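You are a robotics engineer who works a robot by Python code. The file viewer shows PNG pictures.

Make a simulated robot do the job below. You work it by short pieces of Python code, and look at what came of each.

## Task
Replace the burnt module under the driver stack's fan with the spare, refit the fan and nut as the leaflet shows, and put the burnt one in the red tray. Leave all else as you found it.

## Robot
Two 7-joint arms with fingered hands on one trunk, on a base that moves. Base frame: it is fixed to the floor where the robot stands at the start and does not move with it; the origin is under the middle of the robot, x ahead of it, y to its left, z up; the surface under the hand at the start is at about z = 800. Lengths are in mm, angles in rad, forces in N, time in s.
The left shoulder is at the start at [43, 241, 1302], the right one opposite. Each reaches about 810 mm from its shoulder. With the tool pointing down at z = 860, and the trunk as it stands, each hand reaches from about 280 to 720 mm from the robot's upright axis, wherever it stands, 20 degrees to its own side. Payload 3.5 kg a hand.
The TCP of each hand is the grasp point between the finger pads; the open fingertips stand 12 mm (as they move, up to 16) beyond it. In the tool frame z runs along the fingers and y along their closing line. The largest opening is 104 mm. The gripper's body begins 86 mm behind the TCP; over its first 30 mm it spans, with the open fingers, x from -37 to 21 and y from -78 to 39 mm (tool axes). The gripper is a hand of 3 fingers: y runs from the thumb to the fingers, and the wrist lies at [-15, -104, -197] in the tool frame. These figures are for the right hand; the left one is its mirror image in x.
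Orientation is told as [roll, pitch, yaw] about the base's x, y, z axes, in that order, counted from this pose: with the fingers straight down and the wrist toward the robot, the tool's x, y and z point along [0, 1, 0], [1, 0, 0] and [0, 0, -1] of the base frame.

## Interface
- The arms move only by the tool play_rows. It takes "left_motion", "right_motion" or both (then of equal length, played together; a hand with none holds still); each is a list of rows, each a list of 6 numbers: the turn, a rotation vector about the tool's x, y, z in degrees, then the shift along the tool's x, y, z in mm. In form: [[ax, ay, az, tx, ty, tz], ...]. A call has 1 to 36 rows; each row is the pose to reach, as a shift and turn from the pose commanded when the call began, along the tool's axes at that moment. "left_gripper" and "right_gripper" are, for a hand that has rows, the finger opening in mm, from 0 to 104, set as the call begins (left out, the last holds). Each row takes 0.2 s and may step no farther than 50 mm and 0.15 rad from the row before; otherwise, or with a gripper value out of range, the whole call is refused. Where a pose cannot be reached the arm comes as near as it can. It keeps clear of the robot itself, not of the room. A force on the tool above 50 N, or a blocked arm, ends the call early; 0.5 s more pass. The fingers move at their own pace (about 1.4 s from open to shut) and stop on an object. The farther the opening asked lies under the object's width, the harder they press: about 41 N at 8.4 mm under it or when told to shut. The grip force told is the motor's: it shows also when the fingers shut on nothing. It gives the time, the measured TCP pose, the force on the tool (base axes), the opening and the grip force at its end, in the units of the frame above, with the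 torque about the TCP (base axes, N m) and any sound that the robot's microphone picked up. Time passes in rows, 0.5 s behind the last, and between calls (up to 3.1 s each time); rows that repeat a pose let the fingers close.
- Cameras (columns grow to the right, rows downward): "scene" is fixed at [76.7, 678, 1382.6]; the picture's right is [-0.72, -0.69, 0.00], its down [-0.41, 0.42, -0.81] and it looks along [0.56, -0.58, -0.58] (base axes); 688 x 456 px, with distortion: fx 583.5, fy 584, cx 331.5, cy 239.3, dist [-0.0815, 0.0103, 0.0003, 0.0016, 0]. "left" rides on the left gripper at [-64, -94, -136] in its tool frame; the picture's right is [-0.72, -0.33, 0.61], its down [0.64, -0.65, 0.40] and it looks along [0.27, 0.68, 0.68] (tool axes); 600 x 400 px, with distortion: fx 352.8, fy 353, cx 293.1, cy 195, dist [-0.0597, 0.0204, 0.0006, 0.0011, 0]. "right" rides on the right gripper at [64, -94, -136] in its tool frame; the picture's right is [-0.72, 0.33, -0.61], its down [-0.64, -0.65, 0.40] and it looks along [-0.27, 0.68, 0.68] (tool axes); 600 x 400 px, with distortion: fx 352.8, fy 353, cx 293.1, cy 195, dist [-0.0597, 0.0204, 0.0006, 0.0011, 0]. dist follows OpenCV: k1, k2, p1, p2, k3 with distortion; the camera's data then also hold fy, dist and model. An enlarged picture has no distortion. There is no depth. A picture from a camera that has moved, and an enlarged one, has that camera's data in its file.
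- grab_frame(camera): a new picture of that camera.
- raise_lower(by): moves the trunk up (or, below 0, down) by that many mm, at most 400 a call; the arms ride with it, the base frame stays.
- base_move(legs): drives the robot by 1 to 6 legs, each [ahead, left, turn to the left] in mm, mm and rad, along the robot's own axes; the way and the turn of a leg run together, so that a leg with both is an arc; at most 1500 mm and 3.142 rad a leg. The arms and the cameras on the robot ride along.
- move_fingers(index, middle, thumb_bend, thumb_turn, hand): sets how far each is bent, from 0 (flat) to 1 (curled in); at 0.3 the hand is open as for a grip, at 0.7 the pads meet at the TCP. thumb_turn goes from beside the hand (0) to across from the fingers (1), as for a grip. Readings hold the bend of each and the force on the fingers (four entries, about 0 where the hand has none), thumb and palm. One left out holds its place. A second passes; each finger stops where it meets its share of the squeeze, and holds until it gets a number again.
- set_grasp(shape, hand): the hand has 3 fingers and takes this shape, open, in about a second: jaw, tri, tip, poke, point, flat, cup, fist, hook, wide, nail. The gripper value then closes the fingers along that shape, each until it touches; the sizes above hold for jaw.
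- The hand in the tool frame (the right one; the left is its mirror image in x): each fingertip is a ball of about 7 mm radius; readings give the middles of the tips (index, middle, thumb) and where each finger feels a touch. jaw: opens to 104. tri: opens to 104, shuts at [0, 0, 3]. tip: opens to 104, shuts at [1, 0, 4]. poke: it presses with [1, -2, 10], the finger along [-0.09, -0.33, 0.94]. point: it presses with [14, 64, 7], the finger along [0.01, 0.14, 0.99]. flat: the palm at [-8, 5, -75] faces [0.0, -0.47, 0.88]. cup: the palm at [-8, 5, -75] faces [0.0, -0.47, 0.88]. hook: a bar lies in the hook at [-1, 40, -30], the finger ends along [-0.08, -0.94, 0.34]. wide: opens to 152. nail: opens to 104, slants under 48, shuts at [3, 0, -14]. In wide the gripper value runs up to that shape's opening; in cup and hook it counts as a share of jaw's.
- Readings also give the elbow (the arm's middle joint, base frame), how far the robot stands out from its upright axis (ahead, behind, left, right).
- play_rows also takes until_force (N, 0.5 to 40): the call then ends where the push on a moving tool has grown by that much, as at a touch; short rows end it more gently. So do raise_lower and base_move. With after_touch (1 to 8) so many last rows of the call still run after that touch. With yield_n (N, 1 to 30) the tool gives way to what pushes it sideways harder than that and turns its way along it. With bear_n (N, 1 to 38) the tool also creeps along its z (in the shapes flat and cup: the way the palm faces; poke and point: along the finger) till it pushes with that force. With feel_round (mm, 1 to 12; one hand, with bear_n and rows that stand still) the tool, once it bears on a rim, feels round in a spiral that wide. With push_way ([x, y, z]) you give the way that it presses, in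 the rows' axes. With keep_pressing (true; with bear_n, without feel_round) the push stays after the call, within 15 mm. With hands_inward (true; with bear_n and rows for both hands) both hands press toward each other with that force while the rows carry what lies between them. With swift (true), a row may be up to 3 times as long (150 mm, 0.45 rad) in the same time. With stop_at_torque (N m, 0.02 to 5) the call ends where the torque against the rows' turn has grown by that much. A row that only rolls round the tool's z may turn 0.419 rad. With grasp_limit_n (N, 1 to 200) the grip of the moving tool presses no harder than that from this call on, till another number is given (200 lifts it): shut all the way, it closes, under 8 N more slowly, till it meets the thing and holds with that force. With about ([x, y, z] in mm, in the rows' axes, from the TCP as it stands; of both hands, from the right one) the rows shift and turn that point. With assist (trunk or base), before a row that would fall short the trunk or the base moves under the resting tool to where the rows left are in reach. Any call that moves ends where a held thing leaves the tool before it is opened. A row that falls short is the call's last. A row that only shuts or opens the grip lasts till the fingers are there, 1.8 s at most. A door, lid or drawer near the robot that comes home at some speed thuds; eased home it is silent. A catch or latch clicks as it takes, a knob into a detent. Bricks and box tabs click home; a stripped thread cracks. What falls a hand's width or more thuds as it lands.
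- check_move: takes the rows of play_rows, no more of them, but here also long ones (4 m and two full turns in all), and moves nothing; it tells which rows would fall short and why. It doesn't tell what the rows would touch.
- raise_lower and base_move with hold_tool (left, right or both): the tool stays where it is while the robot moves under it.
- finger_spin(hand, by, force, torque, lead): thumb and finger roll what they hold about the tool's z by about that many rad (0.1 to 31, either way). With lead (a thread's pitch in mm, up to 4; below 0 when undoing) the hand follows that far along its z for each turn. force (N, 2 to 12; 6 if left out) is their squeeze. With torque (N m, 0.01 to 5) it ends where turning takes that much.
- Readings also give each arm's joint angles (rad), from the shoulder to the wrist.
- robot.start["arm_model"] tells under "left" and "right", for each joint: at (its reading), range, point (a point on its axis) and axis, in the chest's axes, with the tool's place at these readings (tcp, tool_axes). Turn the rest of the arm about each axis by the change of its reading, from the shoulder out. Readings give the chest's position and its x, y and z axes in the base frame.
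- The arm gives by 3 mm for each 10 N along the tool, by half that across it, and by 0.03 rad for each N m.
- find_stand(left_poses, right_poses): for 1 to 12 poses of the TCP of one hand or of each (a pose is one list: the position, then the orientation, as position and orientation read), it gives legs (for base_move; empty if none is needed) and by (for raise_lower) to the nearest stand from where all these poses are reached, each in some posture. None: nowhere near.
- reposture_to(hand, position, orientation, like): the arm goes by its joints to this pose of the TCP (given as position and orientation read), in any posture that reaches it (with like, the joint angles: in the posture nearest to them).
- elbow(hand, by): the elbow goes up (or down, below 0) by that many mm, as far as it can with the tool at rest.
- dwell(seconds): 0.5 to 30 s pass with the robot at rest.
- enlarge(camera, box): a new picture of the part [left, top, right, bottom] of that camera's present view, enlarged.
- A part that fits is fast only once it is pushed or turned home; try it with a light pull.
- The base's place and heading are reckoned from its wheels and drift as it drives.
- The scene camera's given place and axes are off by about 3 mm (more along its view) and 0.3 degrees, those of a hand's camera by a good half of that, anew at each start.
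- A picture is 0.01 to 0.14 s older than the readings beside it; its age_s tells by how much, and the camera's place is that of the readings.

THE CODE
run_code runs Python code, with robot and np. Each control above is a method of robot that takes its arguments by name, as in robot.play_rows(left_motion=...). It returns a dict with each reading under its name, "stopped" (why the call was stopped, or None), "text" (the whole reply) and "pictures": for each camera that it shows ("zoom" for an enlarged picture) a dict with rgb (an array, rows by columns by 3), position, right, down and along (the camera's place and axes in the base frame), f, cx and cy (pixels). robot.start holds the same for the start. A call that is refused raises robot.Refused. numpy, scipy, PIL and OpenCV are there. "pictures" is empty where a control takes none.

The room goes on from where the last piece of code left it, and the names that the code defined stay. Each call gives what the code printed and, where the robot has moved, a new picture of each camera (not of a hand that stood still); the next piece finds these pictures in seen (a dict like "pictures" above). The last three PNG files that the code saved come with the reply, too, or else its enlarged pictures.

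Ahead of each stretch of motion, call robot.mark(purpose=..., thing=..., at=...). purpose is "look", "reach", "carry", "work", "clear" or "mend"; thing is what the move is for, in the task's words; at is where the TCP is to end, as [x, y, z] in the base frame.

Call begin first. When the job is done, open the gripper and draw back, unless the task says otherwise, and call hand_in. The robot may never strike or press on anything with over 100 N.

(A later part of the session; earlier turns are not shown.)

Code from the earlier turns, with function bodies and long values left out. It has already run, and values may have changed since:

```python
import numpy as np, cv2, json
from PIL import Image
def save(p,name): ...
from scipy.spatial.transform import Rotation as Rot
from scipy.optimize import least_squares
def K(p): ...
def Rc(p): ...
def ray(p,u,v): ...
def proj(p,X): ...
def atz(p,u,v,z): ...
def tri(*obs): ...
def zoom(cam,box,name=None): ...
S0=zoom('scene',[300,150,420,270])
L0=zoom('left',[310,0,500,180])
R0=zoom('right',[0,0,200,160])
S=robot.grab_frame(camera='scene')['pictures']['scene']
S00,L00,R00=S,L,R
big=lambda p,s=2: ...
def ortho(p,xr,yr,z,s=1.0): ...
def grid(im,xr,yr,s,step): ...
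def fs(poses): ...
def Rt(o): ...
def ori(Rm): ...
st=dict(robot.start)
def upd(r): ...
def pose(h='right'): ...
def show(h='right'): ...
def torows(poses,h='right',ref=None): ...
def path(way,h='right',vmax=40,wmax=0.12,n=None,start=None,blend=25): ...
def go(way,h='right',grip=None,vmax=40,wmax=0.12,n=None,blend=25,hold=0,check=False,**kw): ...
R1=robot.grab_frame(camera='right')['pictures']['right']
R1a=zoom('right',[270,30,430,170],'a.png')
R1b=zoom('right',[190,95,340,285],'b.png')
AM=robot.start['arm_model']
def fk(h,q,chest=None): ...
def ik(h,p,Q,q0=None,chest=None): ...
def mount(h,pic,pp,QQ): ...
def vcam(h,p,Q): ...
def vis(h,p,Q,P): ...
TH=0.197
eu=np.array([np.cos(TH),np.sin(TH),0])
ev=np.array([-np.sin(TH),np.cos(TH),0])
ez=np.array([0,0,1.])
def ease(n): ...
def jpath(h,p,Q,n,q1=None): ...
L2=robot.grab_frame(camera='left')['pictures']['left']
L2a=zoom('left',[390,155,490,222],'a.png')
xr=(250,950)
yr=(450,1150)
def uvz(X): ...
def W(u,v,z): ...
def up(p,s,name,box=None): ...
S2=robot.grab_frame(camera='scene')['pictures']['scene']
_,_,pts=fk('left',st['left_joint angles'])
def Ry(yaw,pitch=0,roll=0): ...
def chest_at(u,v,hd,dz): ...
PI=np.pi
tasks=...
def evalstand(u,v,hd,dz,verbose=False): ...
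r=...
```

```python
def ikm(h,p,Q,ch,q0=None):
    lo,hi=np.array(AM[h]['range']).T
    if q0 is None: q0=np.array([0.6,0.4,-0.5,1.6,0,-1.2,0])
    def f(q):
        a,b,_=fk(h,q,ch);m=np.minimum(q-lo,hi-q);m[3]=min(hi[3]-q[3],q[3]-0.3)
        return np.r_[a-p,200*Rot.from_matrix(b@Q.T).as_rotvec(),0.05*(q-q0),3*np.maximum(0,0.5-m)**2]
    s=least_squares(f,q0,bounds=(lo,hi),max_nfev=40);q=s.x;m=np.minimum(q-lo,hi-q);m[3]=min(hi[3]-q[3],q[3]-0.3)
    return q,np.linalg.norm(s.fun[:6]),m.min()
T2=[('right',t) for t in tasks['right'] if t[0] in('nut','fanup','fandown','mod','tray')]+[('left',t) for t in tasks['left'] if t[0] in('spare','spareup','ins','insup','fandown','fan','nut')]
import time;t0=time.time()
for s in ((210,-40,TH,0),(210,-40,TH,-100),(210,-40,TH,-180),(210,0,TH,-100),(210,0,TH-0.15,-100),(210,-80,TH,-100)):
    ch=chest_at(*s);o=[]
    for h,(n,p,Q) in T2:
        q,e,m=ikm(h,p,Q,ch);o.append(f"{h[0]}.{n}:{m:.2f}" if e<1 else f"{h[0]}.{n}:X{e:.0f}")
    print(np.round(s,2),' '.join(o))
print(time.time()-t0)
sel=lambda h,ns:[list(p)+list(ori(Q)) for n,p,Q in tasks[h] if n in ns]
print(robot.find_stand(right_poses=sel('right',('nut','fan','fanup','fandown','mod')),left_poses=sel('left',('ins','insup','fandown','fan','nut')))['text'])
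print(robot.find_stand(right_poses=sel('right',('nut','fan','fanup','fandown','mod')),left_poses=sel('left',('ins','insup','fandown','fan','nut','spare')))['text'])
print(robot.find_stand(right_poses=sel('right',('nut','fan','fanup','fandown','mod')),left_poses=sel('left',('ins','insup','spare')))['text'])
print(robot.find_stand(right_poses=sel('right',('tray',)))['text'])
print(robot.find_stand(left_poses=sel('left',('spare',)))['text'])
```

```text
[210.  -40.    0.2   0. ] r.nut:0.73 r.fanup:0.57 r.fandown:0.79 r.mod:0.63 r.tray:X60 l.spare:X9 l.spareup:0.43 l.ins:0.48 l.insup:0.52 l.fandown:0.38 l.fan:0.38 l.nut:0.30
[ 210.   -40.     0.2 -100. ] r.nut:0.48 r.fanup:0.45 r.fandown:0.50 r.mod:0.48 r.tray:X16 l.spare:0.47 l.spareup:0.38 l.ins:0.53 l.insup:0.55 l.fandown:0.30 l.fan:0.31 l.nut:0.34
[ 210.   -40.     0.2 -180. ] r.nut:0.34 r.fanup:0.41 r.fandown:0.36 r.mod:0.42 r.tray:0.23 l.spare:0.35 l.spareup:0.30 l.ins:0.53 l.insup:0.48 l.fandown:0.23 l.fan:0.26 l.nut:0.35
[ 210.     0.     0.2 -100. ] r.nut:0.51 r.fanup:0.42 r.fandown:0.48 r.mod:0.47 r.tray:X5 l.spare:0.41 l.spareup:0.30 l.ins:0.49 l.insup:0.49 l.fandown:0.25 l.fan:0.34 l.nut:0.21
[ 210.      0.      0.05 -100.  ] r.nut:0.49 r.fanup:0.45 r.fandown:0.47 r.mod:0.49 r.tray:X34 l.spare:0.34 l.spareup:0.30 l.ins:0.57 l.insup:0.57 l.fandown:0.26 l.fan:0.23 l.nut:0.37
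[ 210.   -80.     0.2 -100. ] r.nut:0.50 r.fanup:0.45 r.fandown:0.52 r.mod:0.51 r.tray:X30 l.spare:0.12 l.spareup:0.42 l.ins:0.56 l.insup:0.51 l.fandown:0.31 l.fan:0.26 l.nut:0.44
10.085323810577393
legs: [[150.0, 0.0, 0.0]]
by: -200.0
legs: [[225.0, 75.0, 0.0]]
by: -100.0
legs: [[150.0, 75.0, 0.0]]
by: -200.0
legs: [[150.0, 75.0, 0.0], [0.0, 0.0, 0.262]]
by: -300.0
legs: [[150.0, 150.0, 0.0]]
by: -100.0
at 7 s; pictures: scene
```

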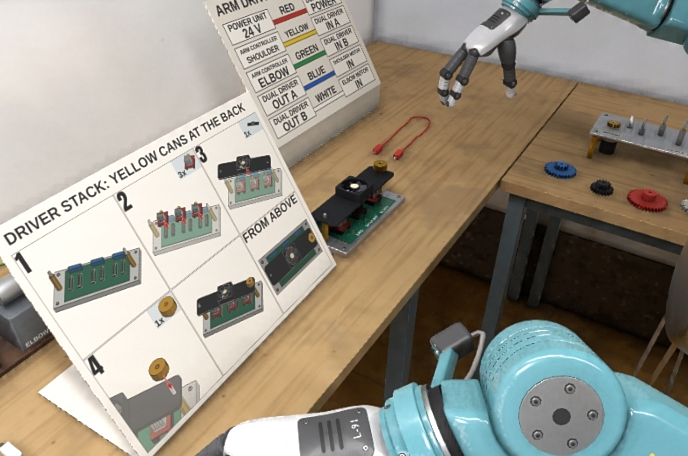

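```python
ch=chest_at(200,-20,0.15,-100);o=[]
for h,(n,p,Q) in T2:
    q,e,m=ikm(h,p,Q,ch);o.append(f"{h[0]}.{n}:{m:.2f}" if e<1 else f"{h[0]}.{n}:X{e:.0f}")
print(' '.join(o))
robot.mark(purpose='reach',thing='nut',at=[750,-49,1015])
r=upd(robot.base_move(legs=[[198,2,0.146]])); show(); show('left'); print(st['robot x, y, heading'],st['stands out'],st['chest position'])
```

```text
r.nut:0.49 r.fanup:0.45 r.fandown:0.51 r.mod:0.50 r.tray:X27 l.spare:0.43 l.spareup:0.32 l.ins:0.54 l.insup:0.55 l.fandown:0.29 l.fan:0.32 l.nut:0.33
t 8.4 stopped None
  right position [751.7, -53.8, 1015.2]
  right orientation [0.003, -0.001, 1.245]
  right force [0.4, 0.2, 0.1]
  right moment [0.02, 0.01, 0.03]
  right grip_width 103.8
  right grasp_force 0.1
  right finger forces [0.0, 0.0, 0.0, 0.0, 0.0, 0.1]
  right fingertips [[6.5, 57.1, 3.2], [-10.0, 58.5, 4.0], [-0.6, -59.1, 1.9]]
  right joint angles [0.935, 0.534, -0.724, 1.475, 1.23, -1.314, -0.517]
  right elbow [514.8, -320.7, 1143.7]
t 8.4 stopped None
  left position [371.7, 628.9, 1000.6]
  left orientation [-0.004, -0.45, 1.046]
  left force [0.9, 0.8, -0.7]
  left moment [-0.03, -0.02, 0.0]
  left grip_width 103.9
  left grasp_force 0.1
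  left finger forces [0.0, 0.1, 0.0, 0.0, 0.0, 0.1]
  left fingertips [[-5.8, 58.1, 2.5], [10.6, 59.5, 3.5], [-0.1, -58.8, 2.5]]
  left joint angles [-0.55, 0.241, 0.81, 2.327, 0.075, -0.979, 0.592]
  left elbow [45.0, 329.1, 1053.2]
[197.5, 20.5, 0.146] [588.0, 240.0, 643.0, 455.0] [221.0, 20.5, 1302.4]
at 8 s; pictures: scene, right, left
```

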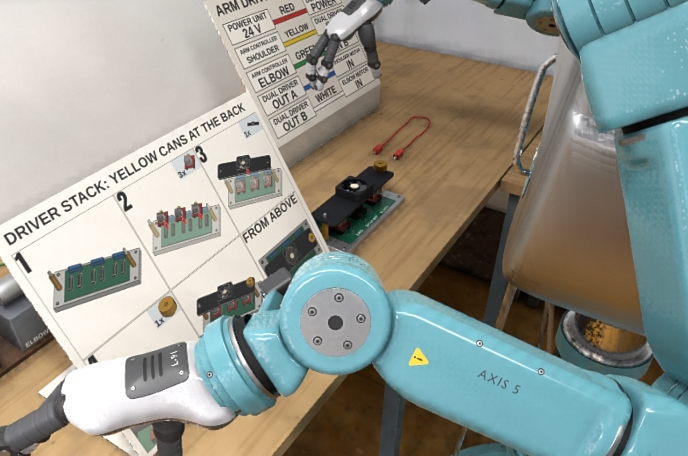

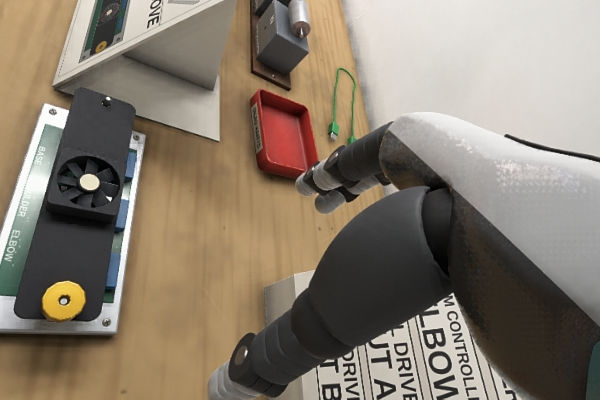

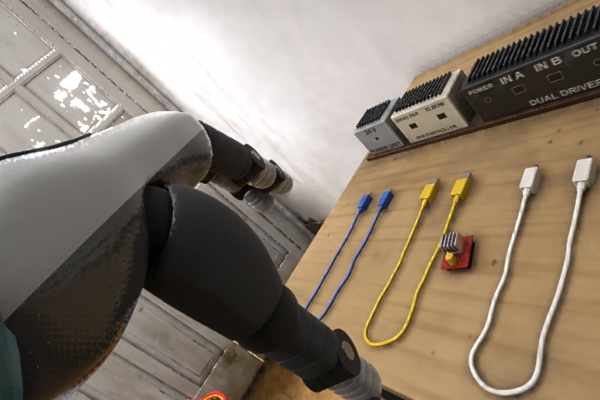

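```python
R2=robot.grab_frame(camera='right')['pictures']['right']; L3=robot.grab_frame(camera='left')['pictures']['left']
R2pose=pose('right');L3pose=pose('left')
R2a=zoom('right',[0,250,150,350],'a.png'); R2b=zoom('right',[20,70,170,170],'b.png'); R2c=zoom('right',[10,135,160,235],'c.png')
R2d=zoom('right',[220,80,370,180]); L3a=zoom('left',[405,218,505,285])
```

```text
at 8 s; pictures: a.png, b.png, c.png
```

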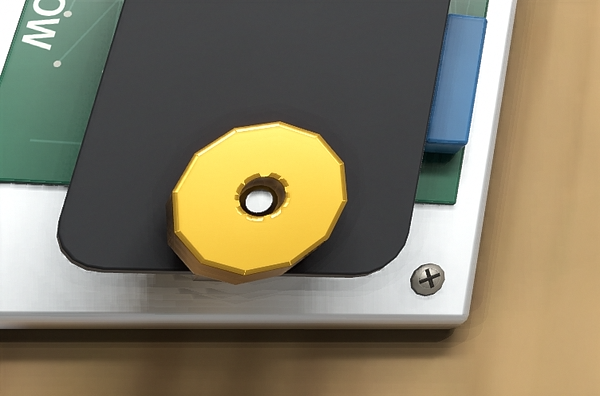

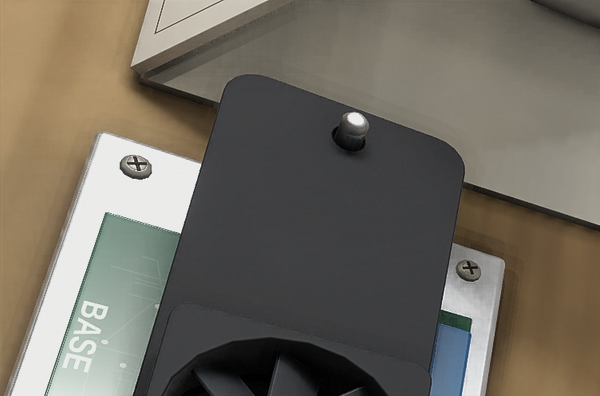

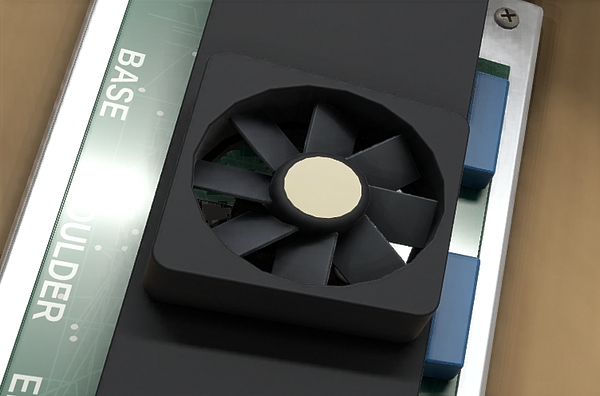

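```python
robot.mark(purpose='reach',thing='nut',at=[752,-54,915])
r=upd(robot.raise_lower(by=-100)); show(); show('left'); print(st['chest position'],st['chest axes'],st['trunk travel left (down, up)'])
R3=robot.grab_frame(camera='right')['pictures']['right']; L4=robot.grab_frame(camera='left')['pictures']['left']
R3pose=pose('right');L4pose=pose('left')
```

```text
t 10.2 stopped None
  right position [749.2, -52.7, 917.2]
  right orientation [0.001, -0.001, 1.245]
  right force [0.2, 0.5, 0.0]
  right moment [0.0, 0.0, 0.03]
  right grip_width 103.8
  right grasp_force 0.0
  right finger forces [0.1, 0.0, 0.1, 0.0, 0.0, 0.0]
  right fingertips [[6.5, 57.1, 3.2], [-10.0, 58.5, 4.0], [-0.6, -59.1, 1.9]]
  right joint angles [0.915, 0.546, -0.639, 1.606, 1.178, -1.374, -0.468]
  right elbow [525.4, -323.8, 1027.9]
t 10.2 stopped None
  left position [372.1, 628.3, 900.7]
  left orientation [-0.005, -0.453, 1.047]
  left force [-0.2, -0.3, 0.5]
  left moment [0.03, 0.0, 0.05]
  left grip_width 103.9
  left grasp_force 0.1
  left finger forces [0.0, 0.1, 0.0, 0.0, 0.0, 0.0]
  left fingertips [[-5.8, 58.1, 2.5], [10.6, 59.5, 3.5], [-0.1, -58.8, 2.5]]
  left joint angles [-0.426, 0.099, 0.93, 2.356, 0.199, -0.96, 0.361]
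  left elbow [79.9, 298.0, 941.7]
[243.2, 23.9, 1202.6] [[0.9812, 0.1431, -0.1293], [-0.1443, 0.9895, 0.0], [0.1279, 0.0187, 0.9916]] [-297.0, 457.0]
at 10 s; pictures: scene, right, left
```

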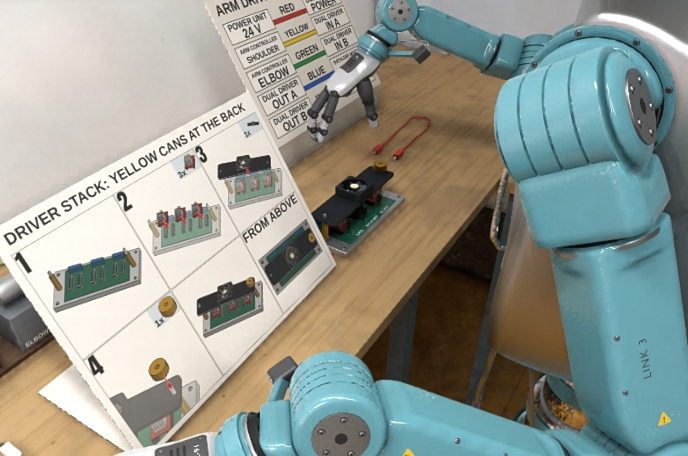

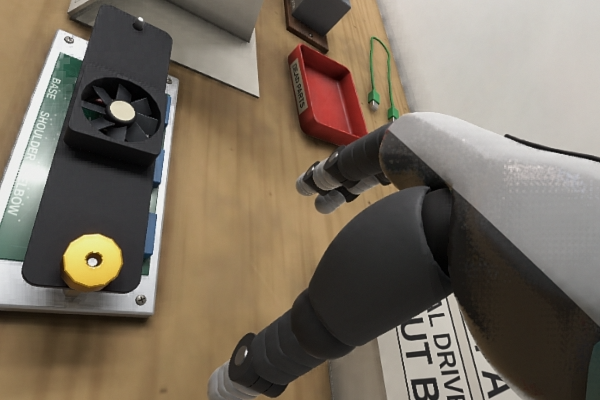

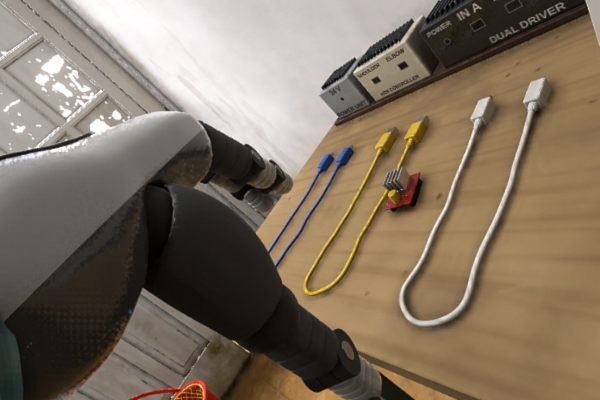

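```python
R3a=zoom('right',[30,215,180,320],'a.png'); R3b=zoom('right',[45,0,195,100],'b.png'); R3c=zoom('right',[45,70,195,170],'c.png')
L4a=zoom('left',[355,155,455,222]); S3=zoom('scene',[300,150,420,270])
```

```text
at 10 s; pictures: a.png, b.png, c.png
```

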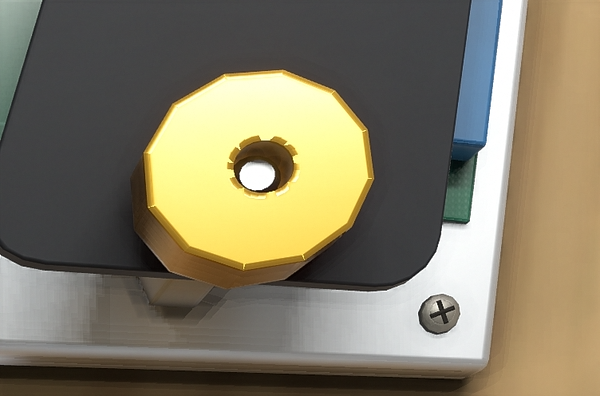

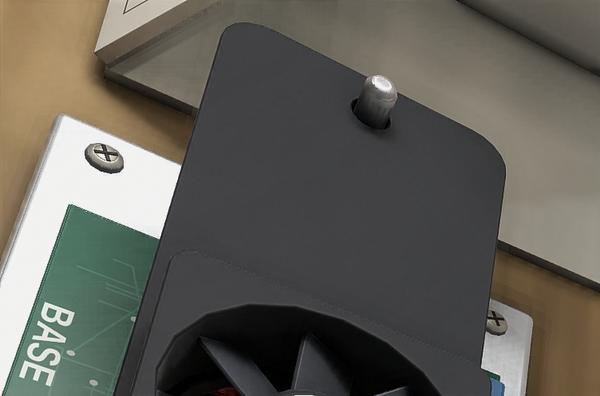

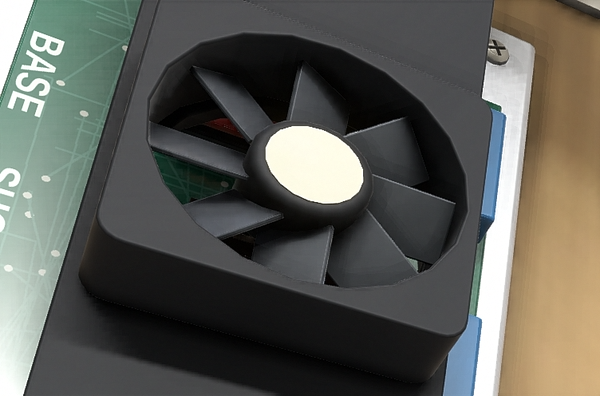

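```python
s0=robot.start
for nm,pic,ps_ in (('R00',R00,(np.array(s0['right_position']),Rt(s0['right_orientation']))),('R1',R1,(np.array([535.3,-150.3,1015.0]),Rt([0.004,0.003,1.102]))),('R2',R2,R2pose),('R3',R3,R3pose),('L00',L00,(np.array(s0['left_position']),Rt(s0['left_orientation']))),('L2',L2,(np.array([259.3,579.4,1001.0]),Rt([-0.003,-0.45,0.903]))),('L3',L3,L3pose),('L4',L4,L4pose)):
    t,M=mount('x',pic,*ps_);print(nm,t,np.round(M.ravel(),4).tolist())
g=robot.grab_frame(camera='right');print(g['text'],list(g.keys()));p=g['pictures']['right'];print(p['position'].tolist(),p['along'].tolist(),R3['position'].tolist(),R3['along'].tolist(),R3a['position'].tolist())
```

```text
R00 [  65.92  -94.1  -135.43] [-0.7196, 0.3268, -0.6127, -0.6406, -0.6529, 0.404, -0.2681, 0.6833, 0.6792]
R1 [  64.64  -92.51 -134.97] [-0.719, 0.3248, -0.6144, -0.6408, -0.6521, 0.4051, -0.2691, 0.685, 0.6771]
R2 [  66.15  -93.32 -135.9 ] [-0.719, 0.3295, -0.612, -0.6415, -0.6534, 0.4019, -0.2676, 0.6815, 0.6812]
R3 [  63.67  -93.63 -136.13] [-0.7203, 0.3261, -0.6121, -0.6397, -0.6534, 0.4046, -0.268, 0.6831, 0.6793]
L00 [ -64.33  -93.31 -137.25] [-0.7187, -0.3258, 0.6143, 0.6411, -0.6525, 0.404, 0.2693, 0.6841, 0.6779]
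L2 [ -64.2   -94.51 -135.3 ] [-0.72, -0.3267, 0.6123, 0.6409, -0.6512, 0.4062, 0.2661, 0.6849, 0.6783]
L3 [ -65.05  -94.22 -135.65] [-0.7201, -0.3251, 0.613, 0.64, -0.6525, 0.4056, 0.2682, 0.6845, 0.6779]
L4 [ -64.06  -93.83 -136.22] [-0.7195, -0.3273, 0.6126, 0.6408, -0.6528, 0.4041, 0.2676, 0.6833, 0.6794]
taken ['stopped', 'text', 'taken', 'pictures']
[659.0, -121.2, 1053.3] [0.4721, 0.5623, -0.6789] [659.0, -121.2, 1053.3] [0.4721, 0.5623, -0.6789] [659.0, -121.2, 1053.3]
at 10 s; pictures: none, as the robot has not moved
```

```python
NOM={'right':(np.array([64,-94,-136.]),np.array([[-0.7196,0.3268,-0.6127],[-0.6406,-0.6529,0.4040],[-0.2680,0.6833,0.6792]])),
     'left':(np.array([-64,-94,-136.]),np.array([[-0.7196,-0.3268,0.6127],[0.6406,-0.6529,0.4040],[0.2680,0.6833,0.6792]]))}
def campose(pic,h):
    t,M=NOM[h];Q=Rot.from_matrix(Rc(pic).T@M).as_matrix();return pic['position']-Q@t,Q
for nm,pic,h in (('R00',R00,'right'),('R1',R1,'right'),('R2',R2,'right'),('R3',R3,'right'),('L00',L00,'left'),('L2',L2,'left'),('L3',L3,'left'),('L4',L4,'left')):
    p,Q=campose(pic,h);print(nm,p,np.round(ori(Q),4).tolist())
OBS=[]  # (view id, cam, epoch, pic, point, u, v)
def add(vid,cam,ep,pic,**pts):
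    for k,(u,v) in pts.items(): OBS.append((vid,cam,ep,pic,k,u,v))
add('S','scene',0,S0,nut=(421,48),hub=(322,135),FR=(490,175),FL=(284,370),pinL=(212,239))
add('L0','left',0,L0,nut=(355,21),hub=(248,155),FR=(446,104),FL=(225,356),pinL=(150.5,283))
add('R0','right',0,R0,nut=(353,175),hub=(88,13),FR=(276,326),BR=(370,219))
add('R1','right',0,R1b,nut=(381,311),hub=(347,160),FR=(259,350),FL=(219,59),BR=(370,347),pinL=(315,35))
add('R2','right',1,R2a,nut=(261,197),BR=(429,278),pinR=(259,201.5)); add('R2','right',1,R2b,FL=(136,165),BL=(469,269),pinL=(356,120)); add('R2','right',1,R2c,hub=(323,187))
add('R3','right',1,R3a,nut=(262,166),BR=(441,313),pinR=(257,176)); add('R3','right',1,R3b,FL=(105,154),BL=(494,319),pinL=(381,83)); add('R3','right',1,R3c,hub=(314,165))
def corr(pic,c6,v6=np.zeros(6),od=None):
    """corrected camera: c6 = mount error (camera axes), v6 = view noise (camera axes), od = odometry (dx,dy,dth) for epoch 0 / scene"""
    A=Rc(pic);A=Rot.from_matrix(A).as_matrix();q=dict(pic);d=c6+v6
    pos=np.array(pic['position'],float)+A.T@d[:3];A=Rot.from_rotvec(d[3:]).as_matrix().T@A
    if od is not None:
        Rz=Rot.from_euler('z',od[2]).as_matrix();c=np.array([650,27,0.]);pos=Rz@(pos-c)+c+np.array([od[0],od[1],0]);A=A@Rz.T
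    q['position']=pos;q['right'],q['down'],q['along']=A;return q
def pj(p,X):
    c=Rc(p)@(X-p['position'])
    if p.get('dist') is not None: return proj(p,X)[0]
    return np.array([p['cx']+p['f']*c[0]/c[2],p['cy']+p.get('fy',p['f'])*c[1]/c[2]])
def BA(sv=(0.3,0.0008),spx=1.0,extra=None,verbose=True):
    names=sorted({o[4] for o in OBS});vids=sorted({o[0] for o in OBS});cams=['right','left','scene']
    X0=[]
    for n in names:
        ob=[(o[3],o[5],o[6]) for o in OBS if o[4]==n]
        X0.append(PT[n] if n in PT else (tri(*ob)[0] if len(ob)>1 else atz(*ob[0],820)))
    x0=np.r_[np.ravel(X0),np.zeros(18+3+6*len(vids))];nP=3*len(names)
    def unpack(x): return dict(zip(names,x[:nP].reshape(-1,3))),dict(zip(cams,x[nP:nP+18].reshape(3,6))),x[nP+18:nP+21],dict(zip(vids,x[nP+21:].reshape(-1,6)))
    def f(x):
        Pn,C,od,V=unpack(x);r=[];cache={}
        for vid,cam,ep,pic,n,u,v in OBS:
            if id(pic) not in cache: cache[id(pic)]=corr(pic,C[cam],V[vid]*(cam!='scene'),od if ep==0 else None)
            r+=list((pj(cache[id(pic)],Pn[n])-[u,v])/spx)
        for c in cams:
            s=(3,0.005) if c=='scene' else (1.7,0.003);r+=list(C[c][:3]/s[0])+list(C[c][3:]/s[1])
        r+=[od[0]/4,od[1]/4,od[2]/0.008]
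        for v in vids: r+=list(V[v][:3]/sv[0])+list(V[v][3:]/sv[1])
        if extra: r+=list(extra(Pn,C,od,V))
        return np.array(r)
    s=least_squares(f,x0,x_scale='jac');Pn,C,od,V=unpack(s.x);cov=np.linalg.inv(s.jac.T@s.jac);sd=np.sqrt(np.diag(cov))
    if verbose:
        print('cost',round(2*s.cost,1),'n',len(s.fun)-len(x0),'rms px',np.sqrt(np.mean(s.fun[:2*len(OBS)]**2)).round(2))
        for i,n in enumerate(names): print(n,Pn[n],uvz(Pn[n]),'sd',sd[3*i:3*i+3])
        for i,c in enumerate(cams): print(c,C[c][:3],(C[c][3:]*1000),'sd',sd[nP+6*i:nP+6*i+3])
        print('odo',od[:2],round(od[2],4))
        for v in vids: print(v,V[v][:3],V[v][3:]*1000)
    return Pn,C,od,V
PT={}
lev=lambda Pn,C,od,V:[(Pn[a][2]-Pn['FL'][2])/0.1 for a in('FR','BR','BL')]+list((Pn['nut']-Pn['pinR'])[:2]/0.5)
for sv in ((0.05,0.0002),(0.5,0.0015)):
    PT,CC,OD,VV=BA(sv,extra=lev)
```

```text
R00 [ 514.4  -233.19 1012.23] [-0.0021, -0.001, 0.001]
R1 [ 535.72 -148.46 1014.29] [0.0029, 0.0003, 1.1015]
R2 [ 749.72  -52.77 1014.84] [0.0026, 0.002, 1.2461]
R3 [749.59 -52.48 917.29] [0.0018, -0.0011, 1.2442]
L00 [ 379.26  157.21 1038.28] [0.0005, 0.0006, -0.0007]
L2 [ 259.79  579.16 1000.38] [-0.0037, -0.4518, 0.9014]
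L3 [ 372.65  628.46 1000.44] [-0.0048, -0.452, 1.0468]
L4 [372.25 628.3  900.94] [-0.0049, -0.4528, 1.0465]
cost 119.9 n 49 rms px 1.25
BL [676.78 129.27 817.44] [688.99  -5.69 817.44] sd [0.7  0.74 1.52]
BR [713.14 -57.81 817.45] [ 688.03 -196.27  817.45] sd [0.5  0.37 1.52]
FL [598.93 114.43 817.43] [609.74  -5.01 817.43] sd [0.67 0.7  1.52]
FR [635.77 -72.96 817.43] [ 609.19 -195.99  817.43] sd [0.66 0.5  1.52]
hub [656.03  28.93 872.96] [ 649.01 -100.04  872.96] sd [0.57 0.49 1.47]
nut [673.37 -61.7  877.36] [ 648.27 -192.31  877.36] sd [0.52 0.38 1.52]
pinL [638.64 117.66 867.55] [649.32  -9.61 867.55] sd [0.69 0.67 1.46]
pinR [673.56 -61.7  873.36] [ 648.45 -192.34  873.36] sd [0.53 0.49 1.99]
right [ 0.57 -1.45  1.28] [-0.07 -3.76  2.57] sd [0.98 0.83 0.98]
left [-0.16 -0.   -0.82] [ 0.97  0.7  -0.92] sd [1.23 1.24 1.29]
scene [ 1.   -0.75  4.56] [ 1.13 -0.64 -1.81] sd [2.43 2.39 2.63]
odo [5.89 1.29] -0.0024
L0 [-0. -0. -0.] [ 0.  0. -0.]
R0 [-0.01  0.01  0.01] [-0.08 -0.04  0.  ]
R1 [ 0. -0. -0.] [ 0.03  0.02 -0.02]
R2 [ 0.   -0.04 -0.01] [0.19 0.01 0.16]
R3 [ 0.    0.04 -0.  ] [-0.15 -0.01 -0.12]
S [0. 0. 0.] [0. 0. 0.]
cost 85.7 n 49 rms px 0.97
BL [675.9  131.41 813.99] [688.55  -3.42 813.99] sd [1.24 1.33 1.91]
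BR [712.51 -57.44 813.99] [ 687.49 -195.78  813.99] sd [1.17 1.01 1.91]
FL [597.24 116.46 813.98] [608.49  -2.69 813.98] sd [1.16 1.26 1.9 ]
FR [634.21 -71.98 813.98] [ 607.85 -194.72  813.98] sd [1.15 1.07 1.91]
hub [654.71  30.47 870.21] [648.01 -98.27 870.21] sd [1.1  1.08 1.76]
nut [672.16 -60.89 874.19] [ 647.24 -191.27  874.19] sd [1.09 0.99 1.83]
pinL [637.27 119.82 864.74] [648.39  -7.23 864.74] sd [1.17 1.25 1.75]
pinR [672.36 -60.9  869.99] [ 647.44 -191.32  869.99] sd [1.09 1.05 2.29]
right [-0.52 -3.16  0.6 ] [-4.94 -3.74  0.73] sd [1.21 1.17 1.18]
left [-0.31  1.53 -0.81] [-1.2   0.51 -0.64] sd [1.34 1.35 1.37]
scene [-0.05  1.2   1.97] [-0.26 -1.17 -2.83] sd [2.51 2.45 2.75]
odo [4.   1.14] -0.0049
L0 [-0.03  0.13 -0.07] [-0.3   0.13 -0.16]
R0 [-0.3   0.06  0.72] [-1.87 -0.67  1.44]
R1 [ 0.03 -0.14 -0.32] [ 0.68 -0.2  -0.89]
R2 [ 0.24 -0.44 -0.31] [0.72 0.29 0.65]
R3 [-0.02  0.25 -0.04] [-0.76 -0.36 -1.03]
S [0. 0. 0.] [0. 0. 0.]
at 10 s; pictures: none, as the robot has not moved
```

```python
add('R3','right',1,R3b,holeL=(371,112)); add('R2','right',1,R2b,holeL=(350,137)); add('S','scene',0,S0,holeL=(212,256))
PT,CC,OD,VV=BA((0.4,0.001),spx=1.3,extra=lev)
robot.mark(purpose='reach',thing='nut',at=[672.5,-61.2,895])
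r=upd(robot.set_grasp(shape='tip',hand='right')); print(st['right_fingertips'],st['right_bend'],st['right_grip_width'])
r=go([([672.5,-61.2,897],[0,0,1.245])],grip=44,vmax=20); show()
```

```text
cost 61.1 n 52 rms px 0.82
BL [676.27 130.99 814.7 ] [688.83  -3.91 814.7 ] sd [1.12 1.29 1.9 ]
BR [712.9  -57.51 814.71] [ 687.85 -195.94  814.71] sd [1.03 0.86 1.9 ]
FL [597.82 115.97 814.7 ] [608.95  -3.28 814.7 ] sd [1.06 1.22 1.9 ]
FR [634.8  -72.34 814.69] [ 608.36 -195.19  814.69] sd [1.1  0.97 1.9 ]
holeL [637.83 120.12 857.29] [649.    -7.04 857.29] sd [1.07 1.23 1.77]
hub [655.16  30.08 870.74] [648.38 -98.74 870.74] sd [1.   1.   1.77]
nut [672.63 -61.15 874.86] [ 647.65 -191.62  874.86] sd [0.98 0.86 1.86]
pinL [637.73 119.26 865.37] [648.74  -7.87 865.37] sd [1.07 1.2  1.75]
pinR [672.83 -61.13 870.62] [ 647.85 -191.64  870.62] sd [0.99 0.94 2.41]
right [-0.39 -2.5   0.76] [-3.03 -2.86  0.64] sd [1.21 1.13 1.17]
left [-0.27  1.02 -0.55] [-0.8   0.31 -0.49] sd [1.32 1.35 1.4 ]
scene [-0.19  0.39  1.51] [-0.22 -1.15 -1.53] sd [2.53 2.48 2.78]
odo [4.29 1.06] -0.0041
L0 [-0.01  0.06 -0.03] [-0.09  0.03 -0.05]
R0 [-0.12  0.04  0.34] [-0.64 -0.17  0.42]
R1 [ 0.   -0.08 -0.12] [ 0.25 -0.1  -0.28]
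R2 [ 0.11 -0.35 -0.2 ] [0.55 0.14 0.53]
R3 [-0.01  0.25  0.02] [-0.49 -0.2  -0.61]
S [0. 0. 0.] [0. 0. 0.]
[[0.9, 57.5, 2.6], [-9.3, -3.4, -44.7], [-0.6, -59.1, 1.9]] [0.31, 0.91, 0.3, 0.97] 103.0
t 12.8 stopped None
  right position [671.9, -61.5, 898.2]
  right orientation [0.003, -0.001, 1.245]
  right force [-0.1, 0.9, 0.1]
  right moment [0.01, 0.0, -0.02]
  right grip_width 38.7
  right grasp_force 0.0
  right finger forces [0.0, 0.1, 0.1, 0.0, 0.1, 0.0]
  right fingertips [[-0.4, 27.0, 4.3], [-8.5, -2.3, -47.7], [-0.2, -27.0, 3.2]]
  right joint angles [0.707, 0.677, -0.618, 1.951, 1.127, -1.337, -0.304]
  right elbow [477.3, -363.9, 1007.8]
at 13 s; pictures: scene, right
```

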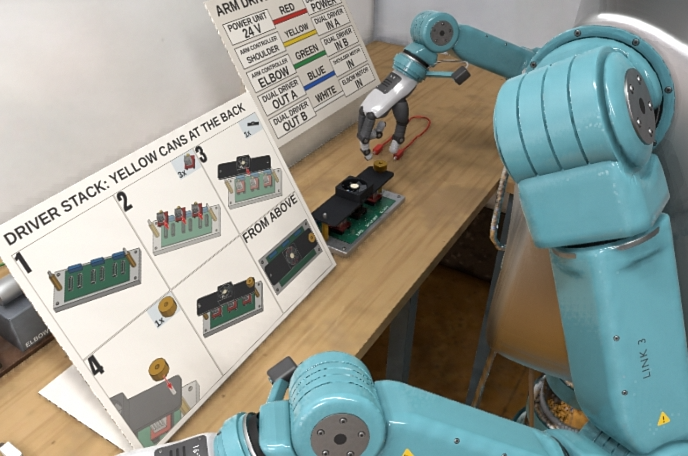

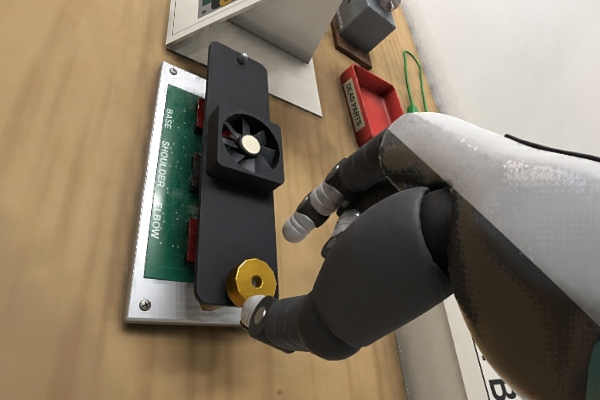

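```python
R4=robot.grab_frame(camera='right')['pictures']['right']; R4pose=pose('right'); print(campose(R4,'right')[0],ori(campose(R4,'right')[1]).round(4).tolist())
R4a=zoom('right',[120,205,330,345]); R4b=zoom('right',[135,40,345,180]); S4=zoom('scene',[325,115,440,191])
def mark(pic,name,pts,c6=None,od=None,s=1):
    q=corr(pic,c6 if c6 is not None else np.zeros(6),od=od);im=np.asarray(pic['rgb']).astype(np.uint8)
    im=cv2.resize(im,None,fx=s,fy=s,interpolation=cv2.INTER_CUBIC) if s!=1 else im.copy()
    for X in pts:
        X=np.array(X,float);u,v=(pj(q,X[:3])+0.5)*s-0.5
        cv2.drawMarker(im,(int(round(u)),int(round(v))),(0,255,255),cv2.MARKER_CROSS,7,1)
        if len(X)>3: cv2.circle(im,(int(round(u)),int(round(v))),int(round(s*X[3]*q['f']/((X[:3]-q['position'])@q['along']))),(0,255,255),1)
    Image.fromarray(im).save(name)
def tips(h='right',ps_=None):
    p,Q=ps_ if ps_ is not None else pose(h);return [np.r_[p+Q@np.array(t),7] for t in st[h+'_fingertips']]
pts=list(PT.values())+tips()
mark(R4a,'a.png',pts,CC['right'],s=2);mark(R4b,'b.png',pts,CC['right'],s=2);mark(S4,'c.png',pts,CC['scene'],OD,s=2)
```

```text
[672.15 -60.76 898.72] [0.0022, -0.0006, 1.2438]
at 13 s; pictures: a.png, b.png, c.png
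```

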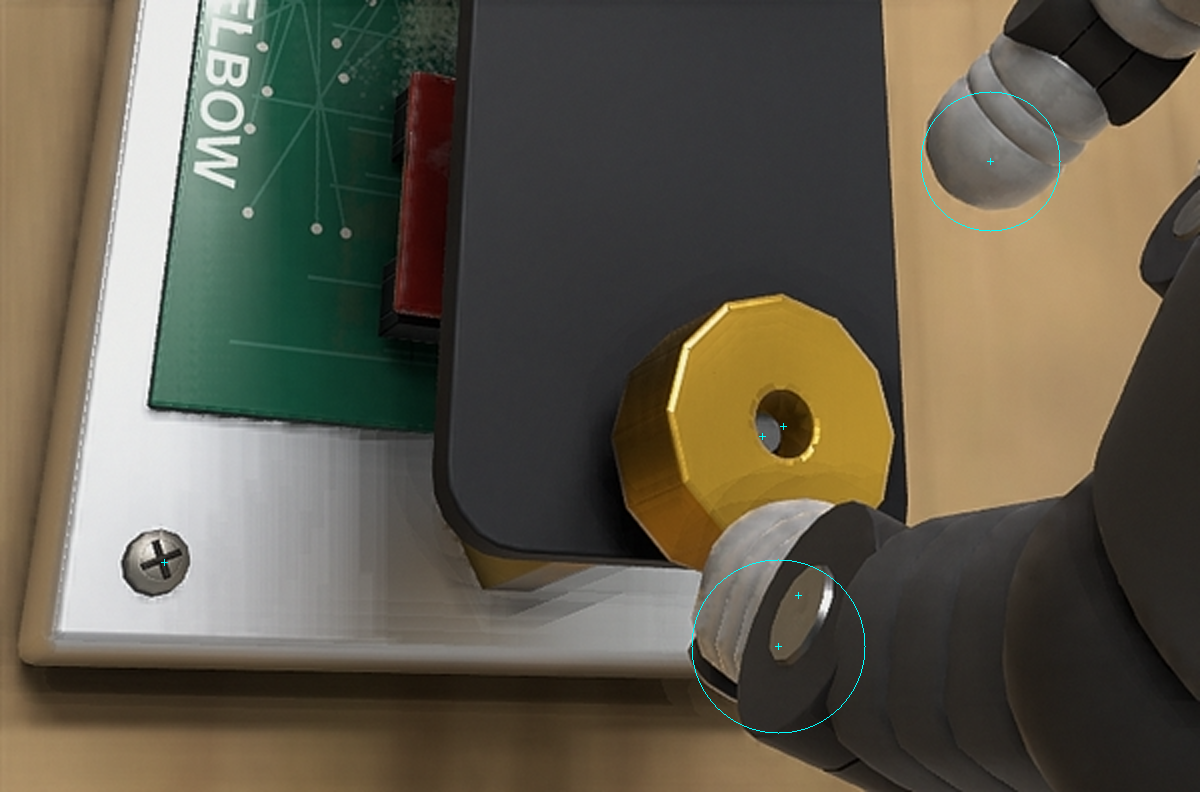

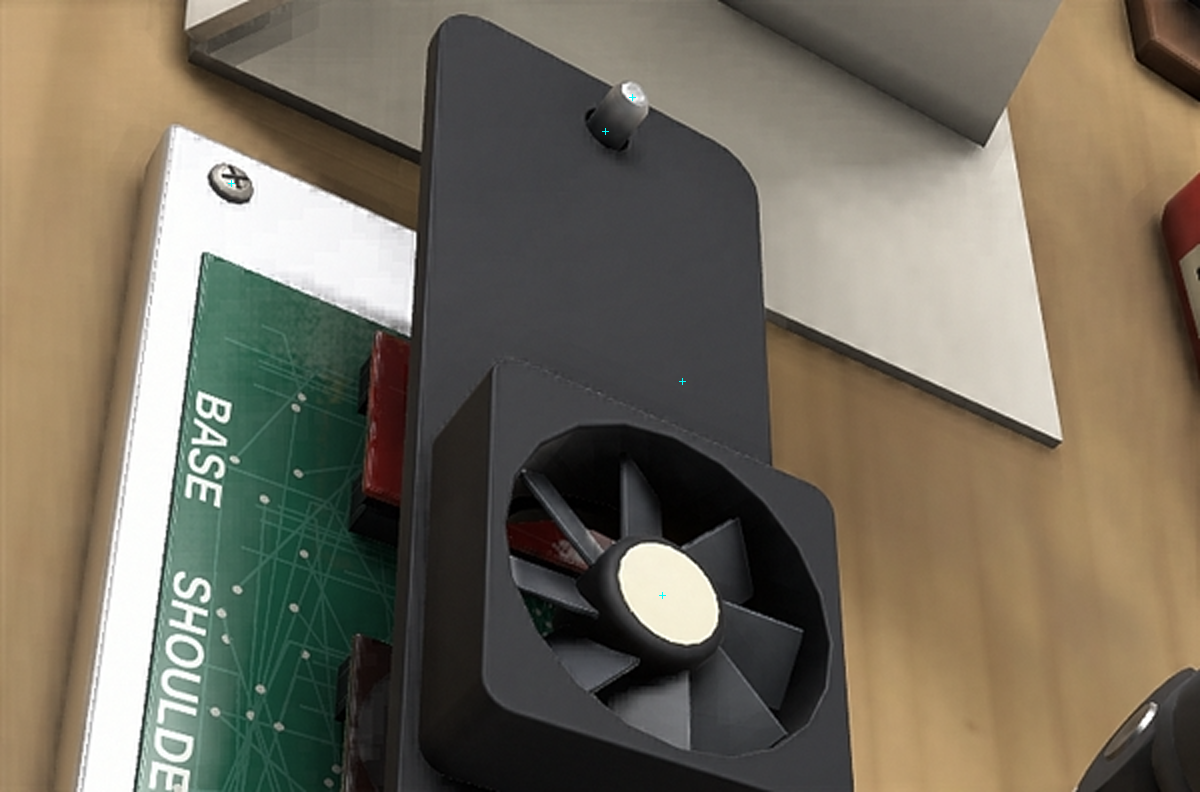

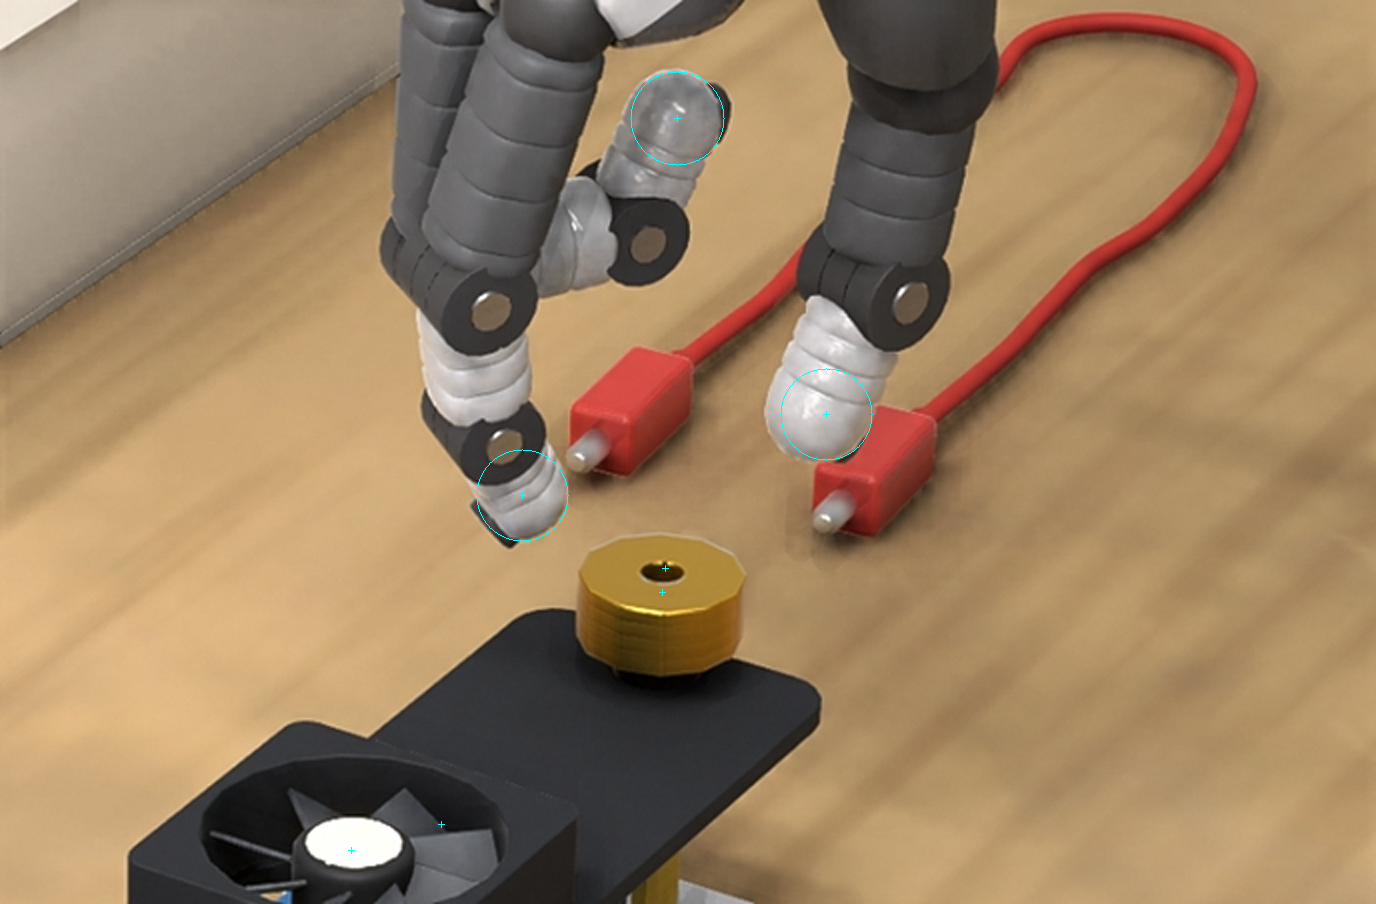

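```python
def zat(cam,full,X,w=100):
    u,v=proj(full,np.array(X)[:3])[0];h=w*2/3 if cam!='scene' else w*456/688
    Wd,Hd=(688,456) if cam=='scene' else (600,400)
    l=min(max(0,u-w/2),Wd-w);t=min(max(0,v-h/2),Hd-h)
    return zoom(cam,[l,t,l+w,t+h])
def crop(pic,X,r=60,s=3,c6=None,od=None,rad=None):
    q=corr(pic,c6 if c6 is not None else np.zeros(6),od=od);u,v=pj(q,np.array(X)[:3]);u0,v0=int(round(u))-r,int(round(v))-r
    M=np.array([[s,0,-u0*s],[0,s,-v0*s]],float)
    im=cv2.warpAffine(np.asarray(pic['rgb']).astype(np.uint8),M,(2*r*s,2*r*s),flags=cv2.INTER_CUBIC)
    c=(int(round((u-u0)*s)),int(round((v-v0)*s)))
    cv2.drawMarker(im,c,(0,255,255),cv2.MARKER_CROSS,9,1)
    if rad: cv2.circle(im,c,int(round(s*rad*q['f']/((np.array(X)[:3]-q['position'])@q['along']))),(0,255,255),1)
    cv2.putText(im,f"{u0},{v0} x{s}",(2,12),0,0.45,(255,0,255),1);return im
def sheet(ims,name,nc=3):
    while len(ims)%nc: ims=ims+[np.zeros_like(ims[0])]
    Image.fromarray(np.vstack([np.hstack(ims[i:i+nc]) for i in range(0,len(ims),nc)])).save(name)
p4,Q4=campose(R4,'right');T4=tips('right',(p4,Q4))
Z={n:zat('right',R4,PT[n]) for n in('nut','FR','FL','hub','pinL')};Z['idx']=zat('right',R4,T4[0])
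Z4=Z
sheet([crop(Z[n],PT[n],100,2,CC['right']) for n in('nut','FR','FL','hub','pinL')]+[crop(Z['idx'],T4[0],100,2,None,rad=7)],'a.png')
for n in Z: print(n,Z[n]['f'])
# jaw tips seen earlier
pj1,Qj1=campose(R1,'right');TJ=[np.r_[pj1+Qj1@np.array(t),7] for t in s0['right_fingertips']]
sheet([crop(R1b,TJ[0],50,4,None,rad=7),crop(R1b,TJ[1],50,4,None,rad=7)]+[crop(S4,T4[i],50,4,CC['scene'],OD,rad=7) for i in range(3)]+[crop(S4,PT['nut'],50,4,CC['scene'],OD)],'b.png')
```

```text
nut 2050.3
FR 1994.5
FL 1982.2
hub 2060.7
pinL 1999.5
idx 2079.3
at 13 s; pictures: a.png, b.png
```

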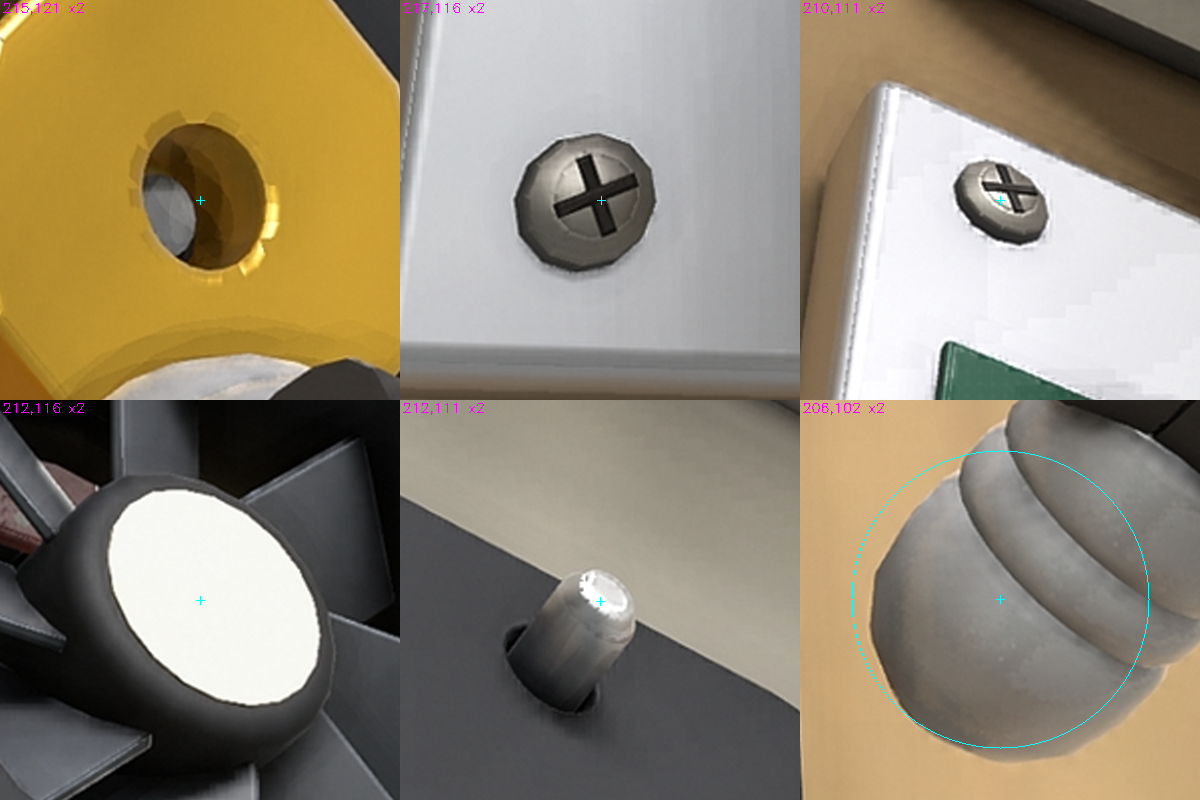

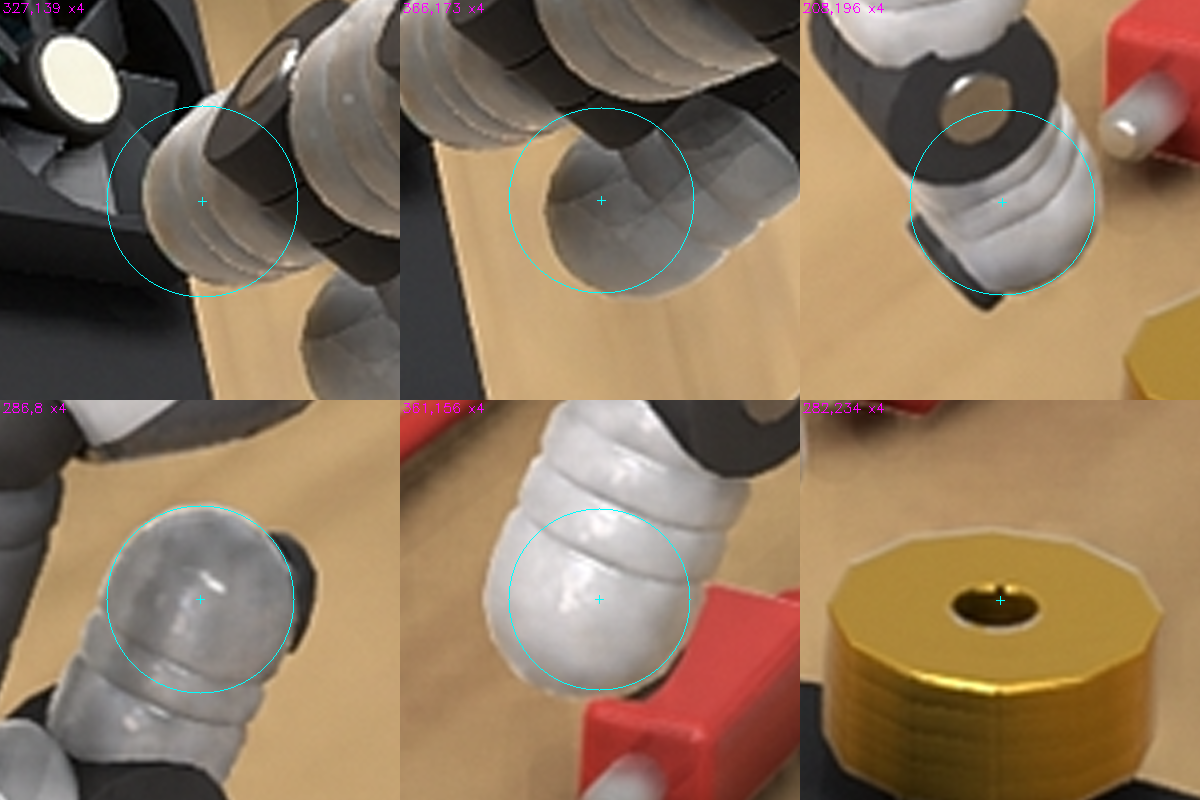

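```python
def cp(u0,v0,s,x,y,size=400): return (u0+(x%size)/s,v0+(y%size)/s)
add('R4','right',1,Z4['nut'],nut=cp(215,121,2,206,195)); add('R4','right',1,Z4['FR'],FR=cp(217,116,2,596,195)); add('R4','right',1,Z4['FL'],FL=cp(210,111,2,1010,187))
add('R4','right',1,Z4['hub'],hub=cp(212,116,2,214,597)); add('R4','right',1,Z4['pinL'],pinL=cp(212,111,2,603,592),holeL=cp(212,111,2,553,668))
add('S','scene',0,S4,nut=cp(282,234,4,995,607))
FT=[('right',1,Z4['idx'],T4[0][:3],cp(206,102,2,1012,615),1.0),('right',1,R1b,TJ[1][:3],cp(366,173,4,640,205),1.5),
    ('scene',0,S4,T4[0][:3],cp(208,196,4,1010,200),1.0),('scene',0,S4,T4[1][:3],cp(286,8,4,200,597),1.0),('scene',0,S4,T4[2][:3],cp(361,156,4,585,598),1.0)]
def ext(Pn,C,od,V):
    r=lev(Pn,C,od,V)
    for cam,ep,pic,X,uv,s in FT:
        q=corr(pic,C[cam],od=od if ep==0 else None);d=(X-q['position'])@q['along'];r+=list((pj(q,X)-uv)*d/q['f']/s)
    r+=[(Pn['holeL']-Pn['pinL'])[0]/0.5,(Pn['holeL']-Pn['pinL'])[1]/0.5]
    return r
PT,CC,OD,VV=BA((0.4,0.001),spx=1.3,extra=ext)
```

```text
cost 78.7 n 78 rms px 0.83
BL [676.65 130.28 814.52] [689.06  -4.68 814.52] sd [0.76 0.86 0.79]
BR [713.03 -57.84 814.53] [ 687.92 -196.29  814.53] sd [0.65 0.6  0.79]
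FL [598.3  115.72 814.52] [609.37  -3.62 814.52] sd [0.71 0.78 0.78]
FR [634.56 -72.72 814.52] [ 608.05 -195.51  814.52] sd [0.61 0.6  0.78]
holeL [638.35 119.38 856.91] [649.37  -7.87 856.91] sd [0.71 0.75 0.76]
hub [655.68  29.5  870.5 ] [648.77 -99.41 870.5 ] sd [0.61 0.61 0.7 ]
nut [672.93 -61.36 874.15] [ 647.91 -191.89  874.15] sd [0.59 0.56 0.67]
pinL [638.1  119.11 864.65] [649.07  -8.09 864.65] sd [0.71 0.74 0.74]
pinR [673.14 -61.36 870.05] [ 648.12 -191.92  870.05] sd [0.6  0.68 1.66]
right [-0.64 -1.76  1.53] [-3.24 -3.22  1.4 ] sd [0.67 0.78 0.77]
left [ 0.12  0.97 -0.57] [-0.8   0.95 -0.32] sd [1.26 1.25 1.35]
scene [-0.24  0.41  1.55] [-0.34 -0.42 -2.  ] sd [2.45 2.38 2.69]
odo [4.83 1.33] -0.0056
L0 [ 0.01  0.05 -0.03] [-0.09  0.11 -0.04]
R0 [-0.07 -0.01  0.37] [-0.59 -0.04  0.61]
R1 [-0.02 -0.14 -0.17] [ 0.46 -0.18 -0.28]
R2 [ 0.16 -0.34 -0.21] [0.59 0.24 0.75]
R3 [ 0.06  0.21 -0.06] [-0.27 -0.13 -0.24]
R4 [-0.17  0.05  0.15] [-0.38 -0.26 -0.68]
S [0. 0. 0.] [0. 0. 0.]
at 13 s; pictures: none, as the robot has not moved
```

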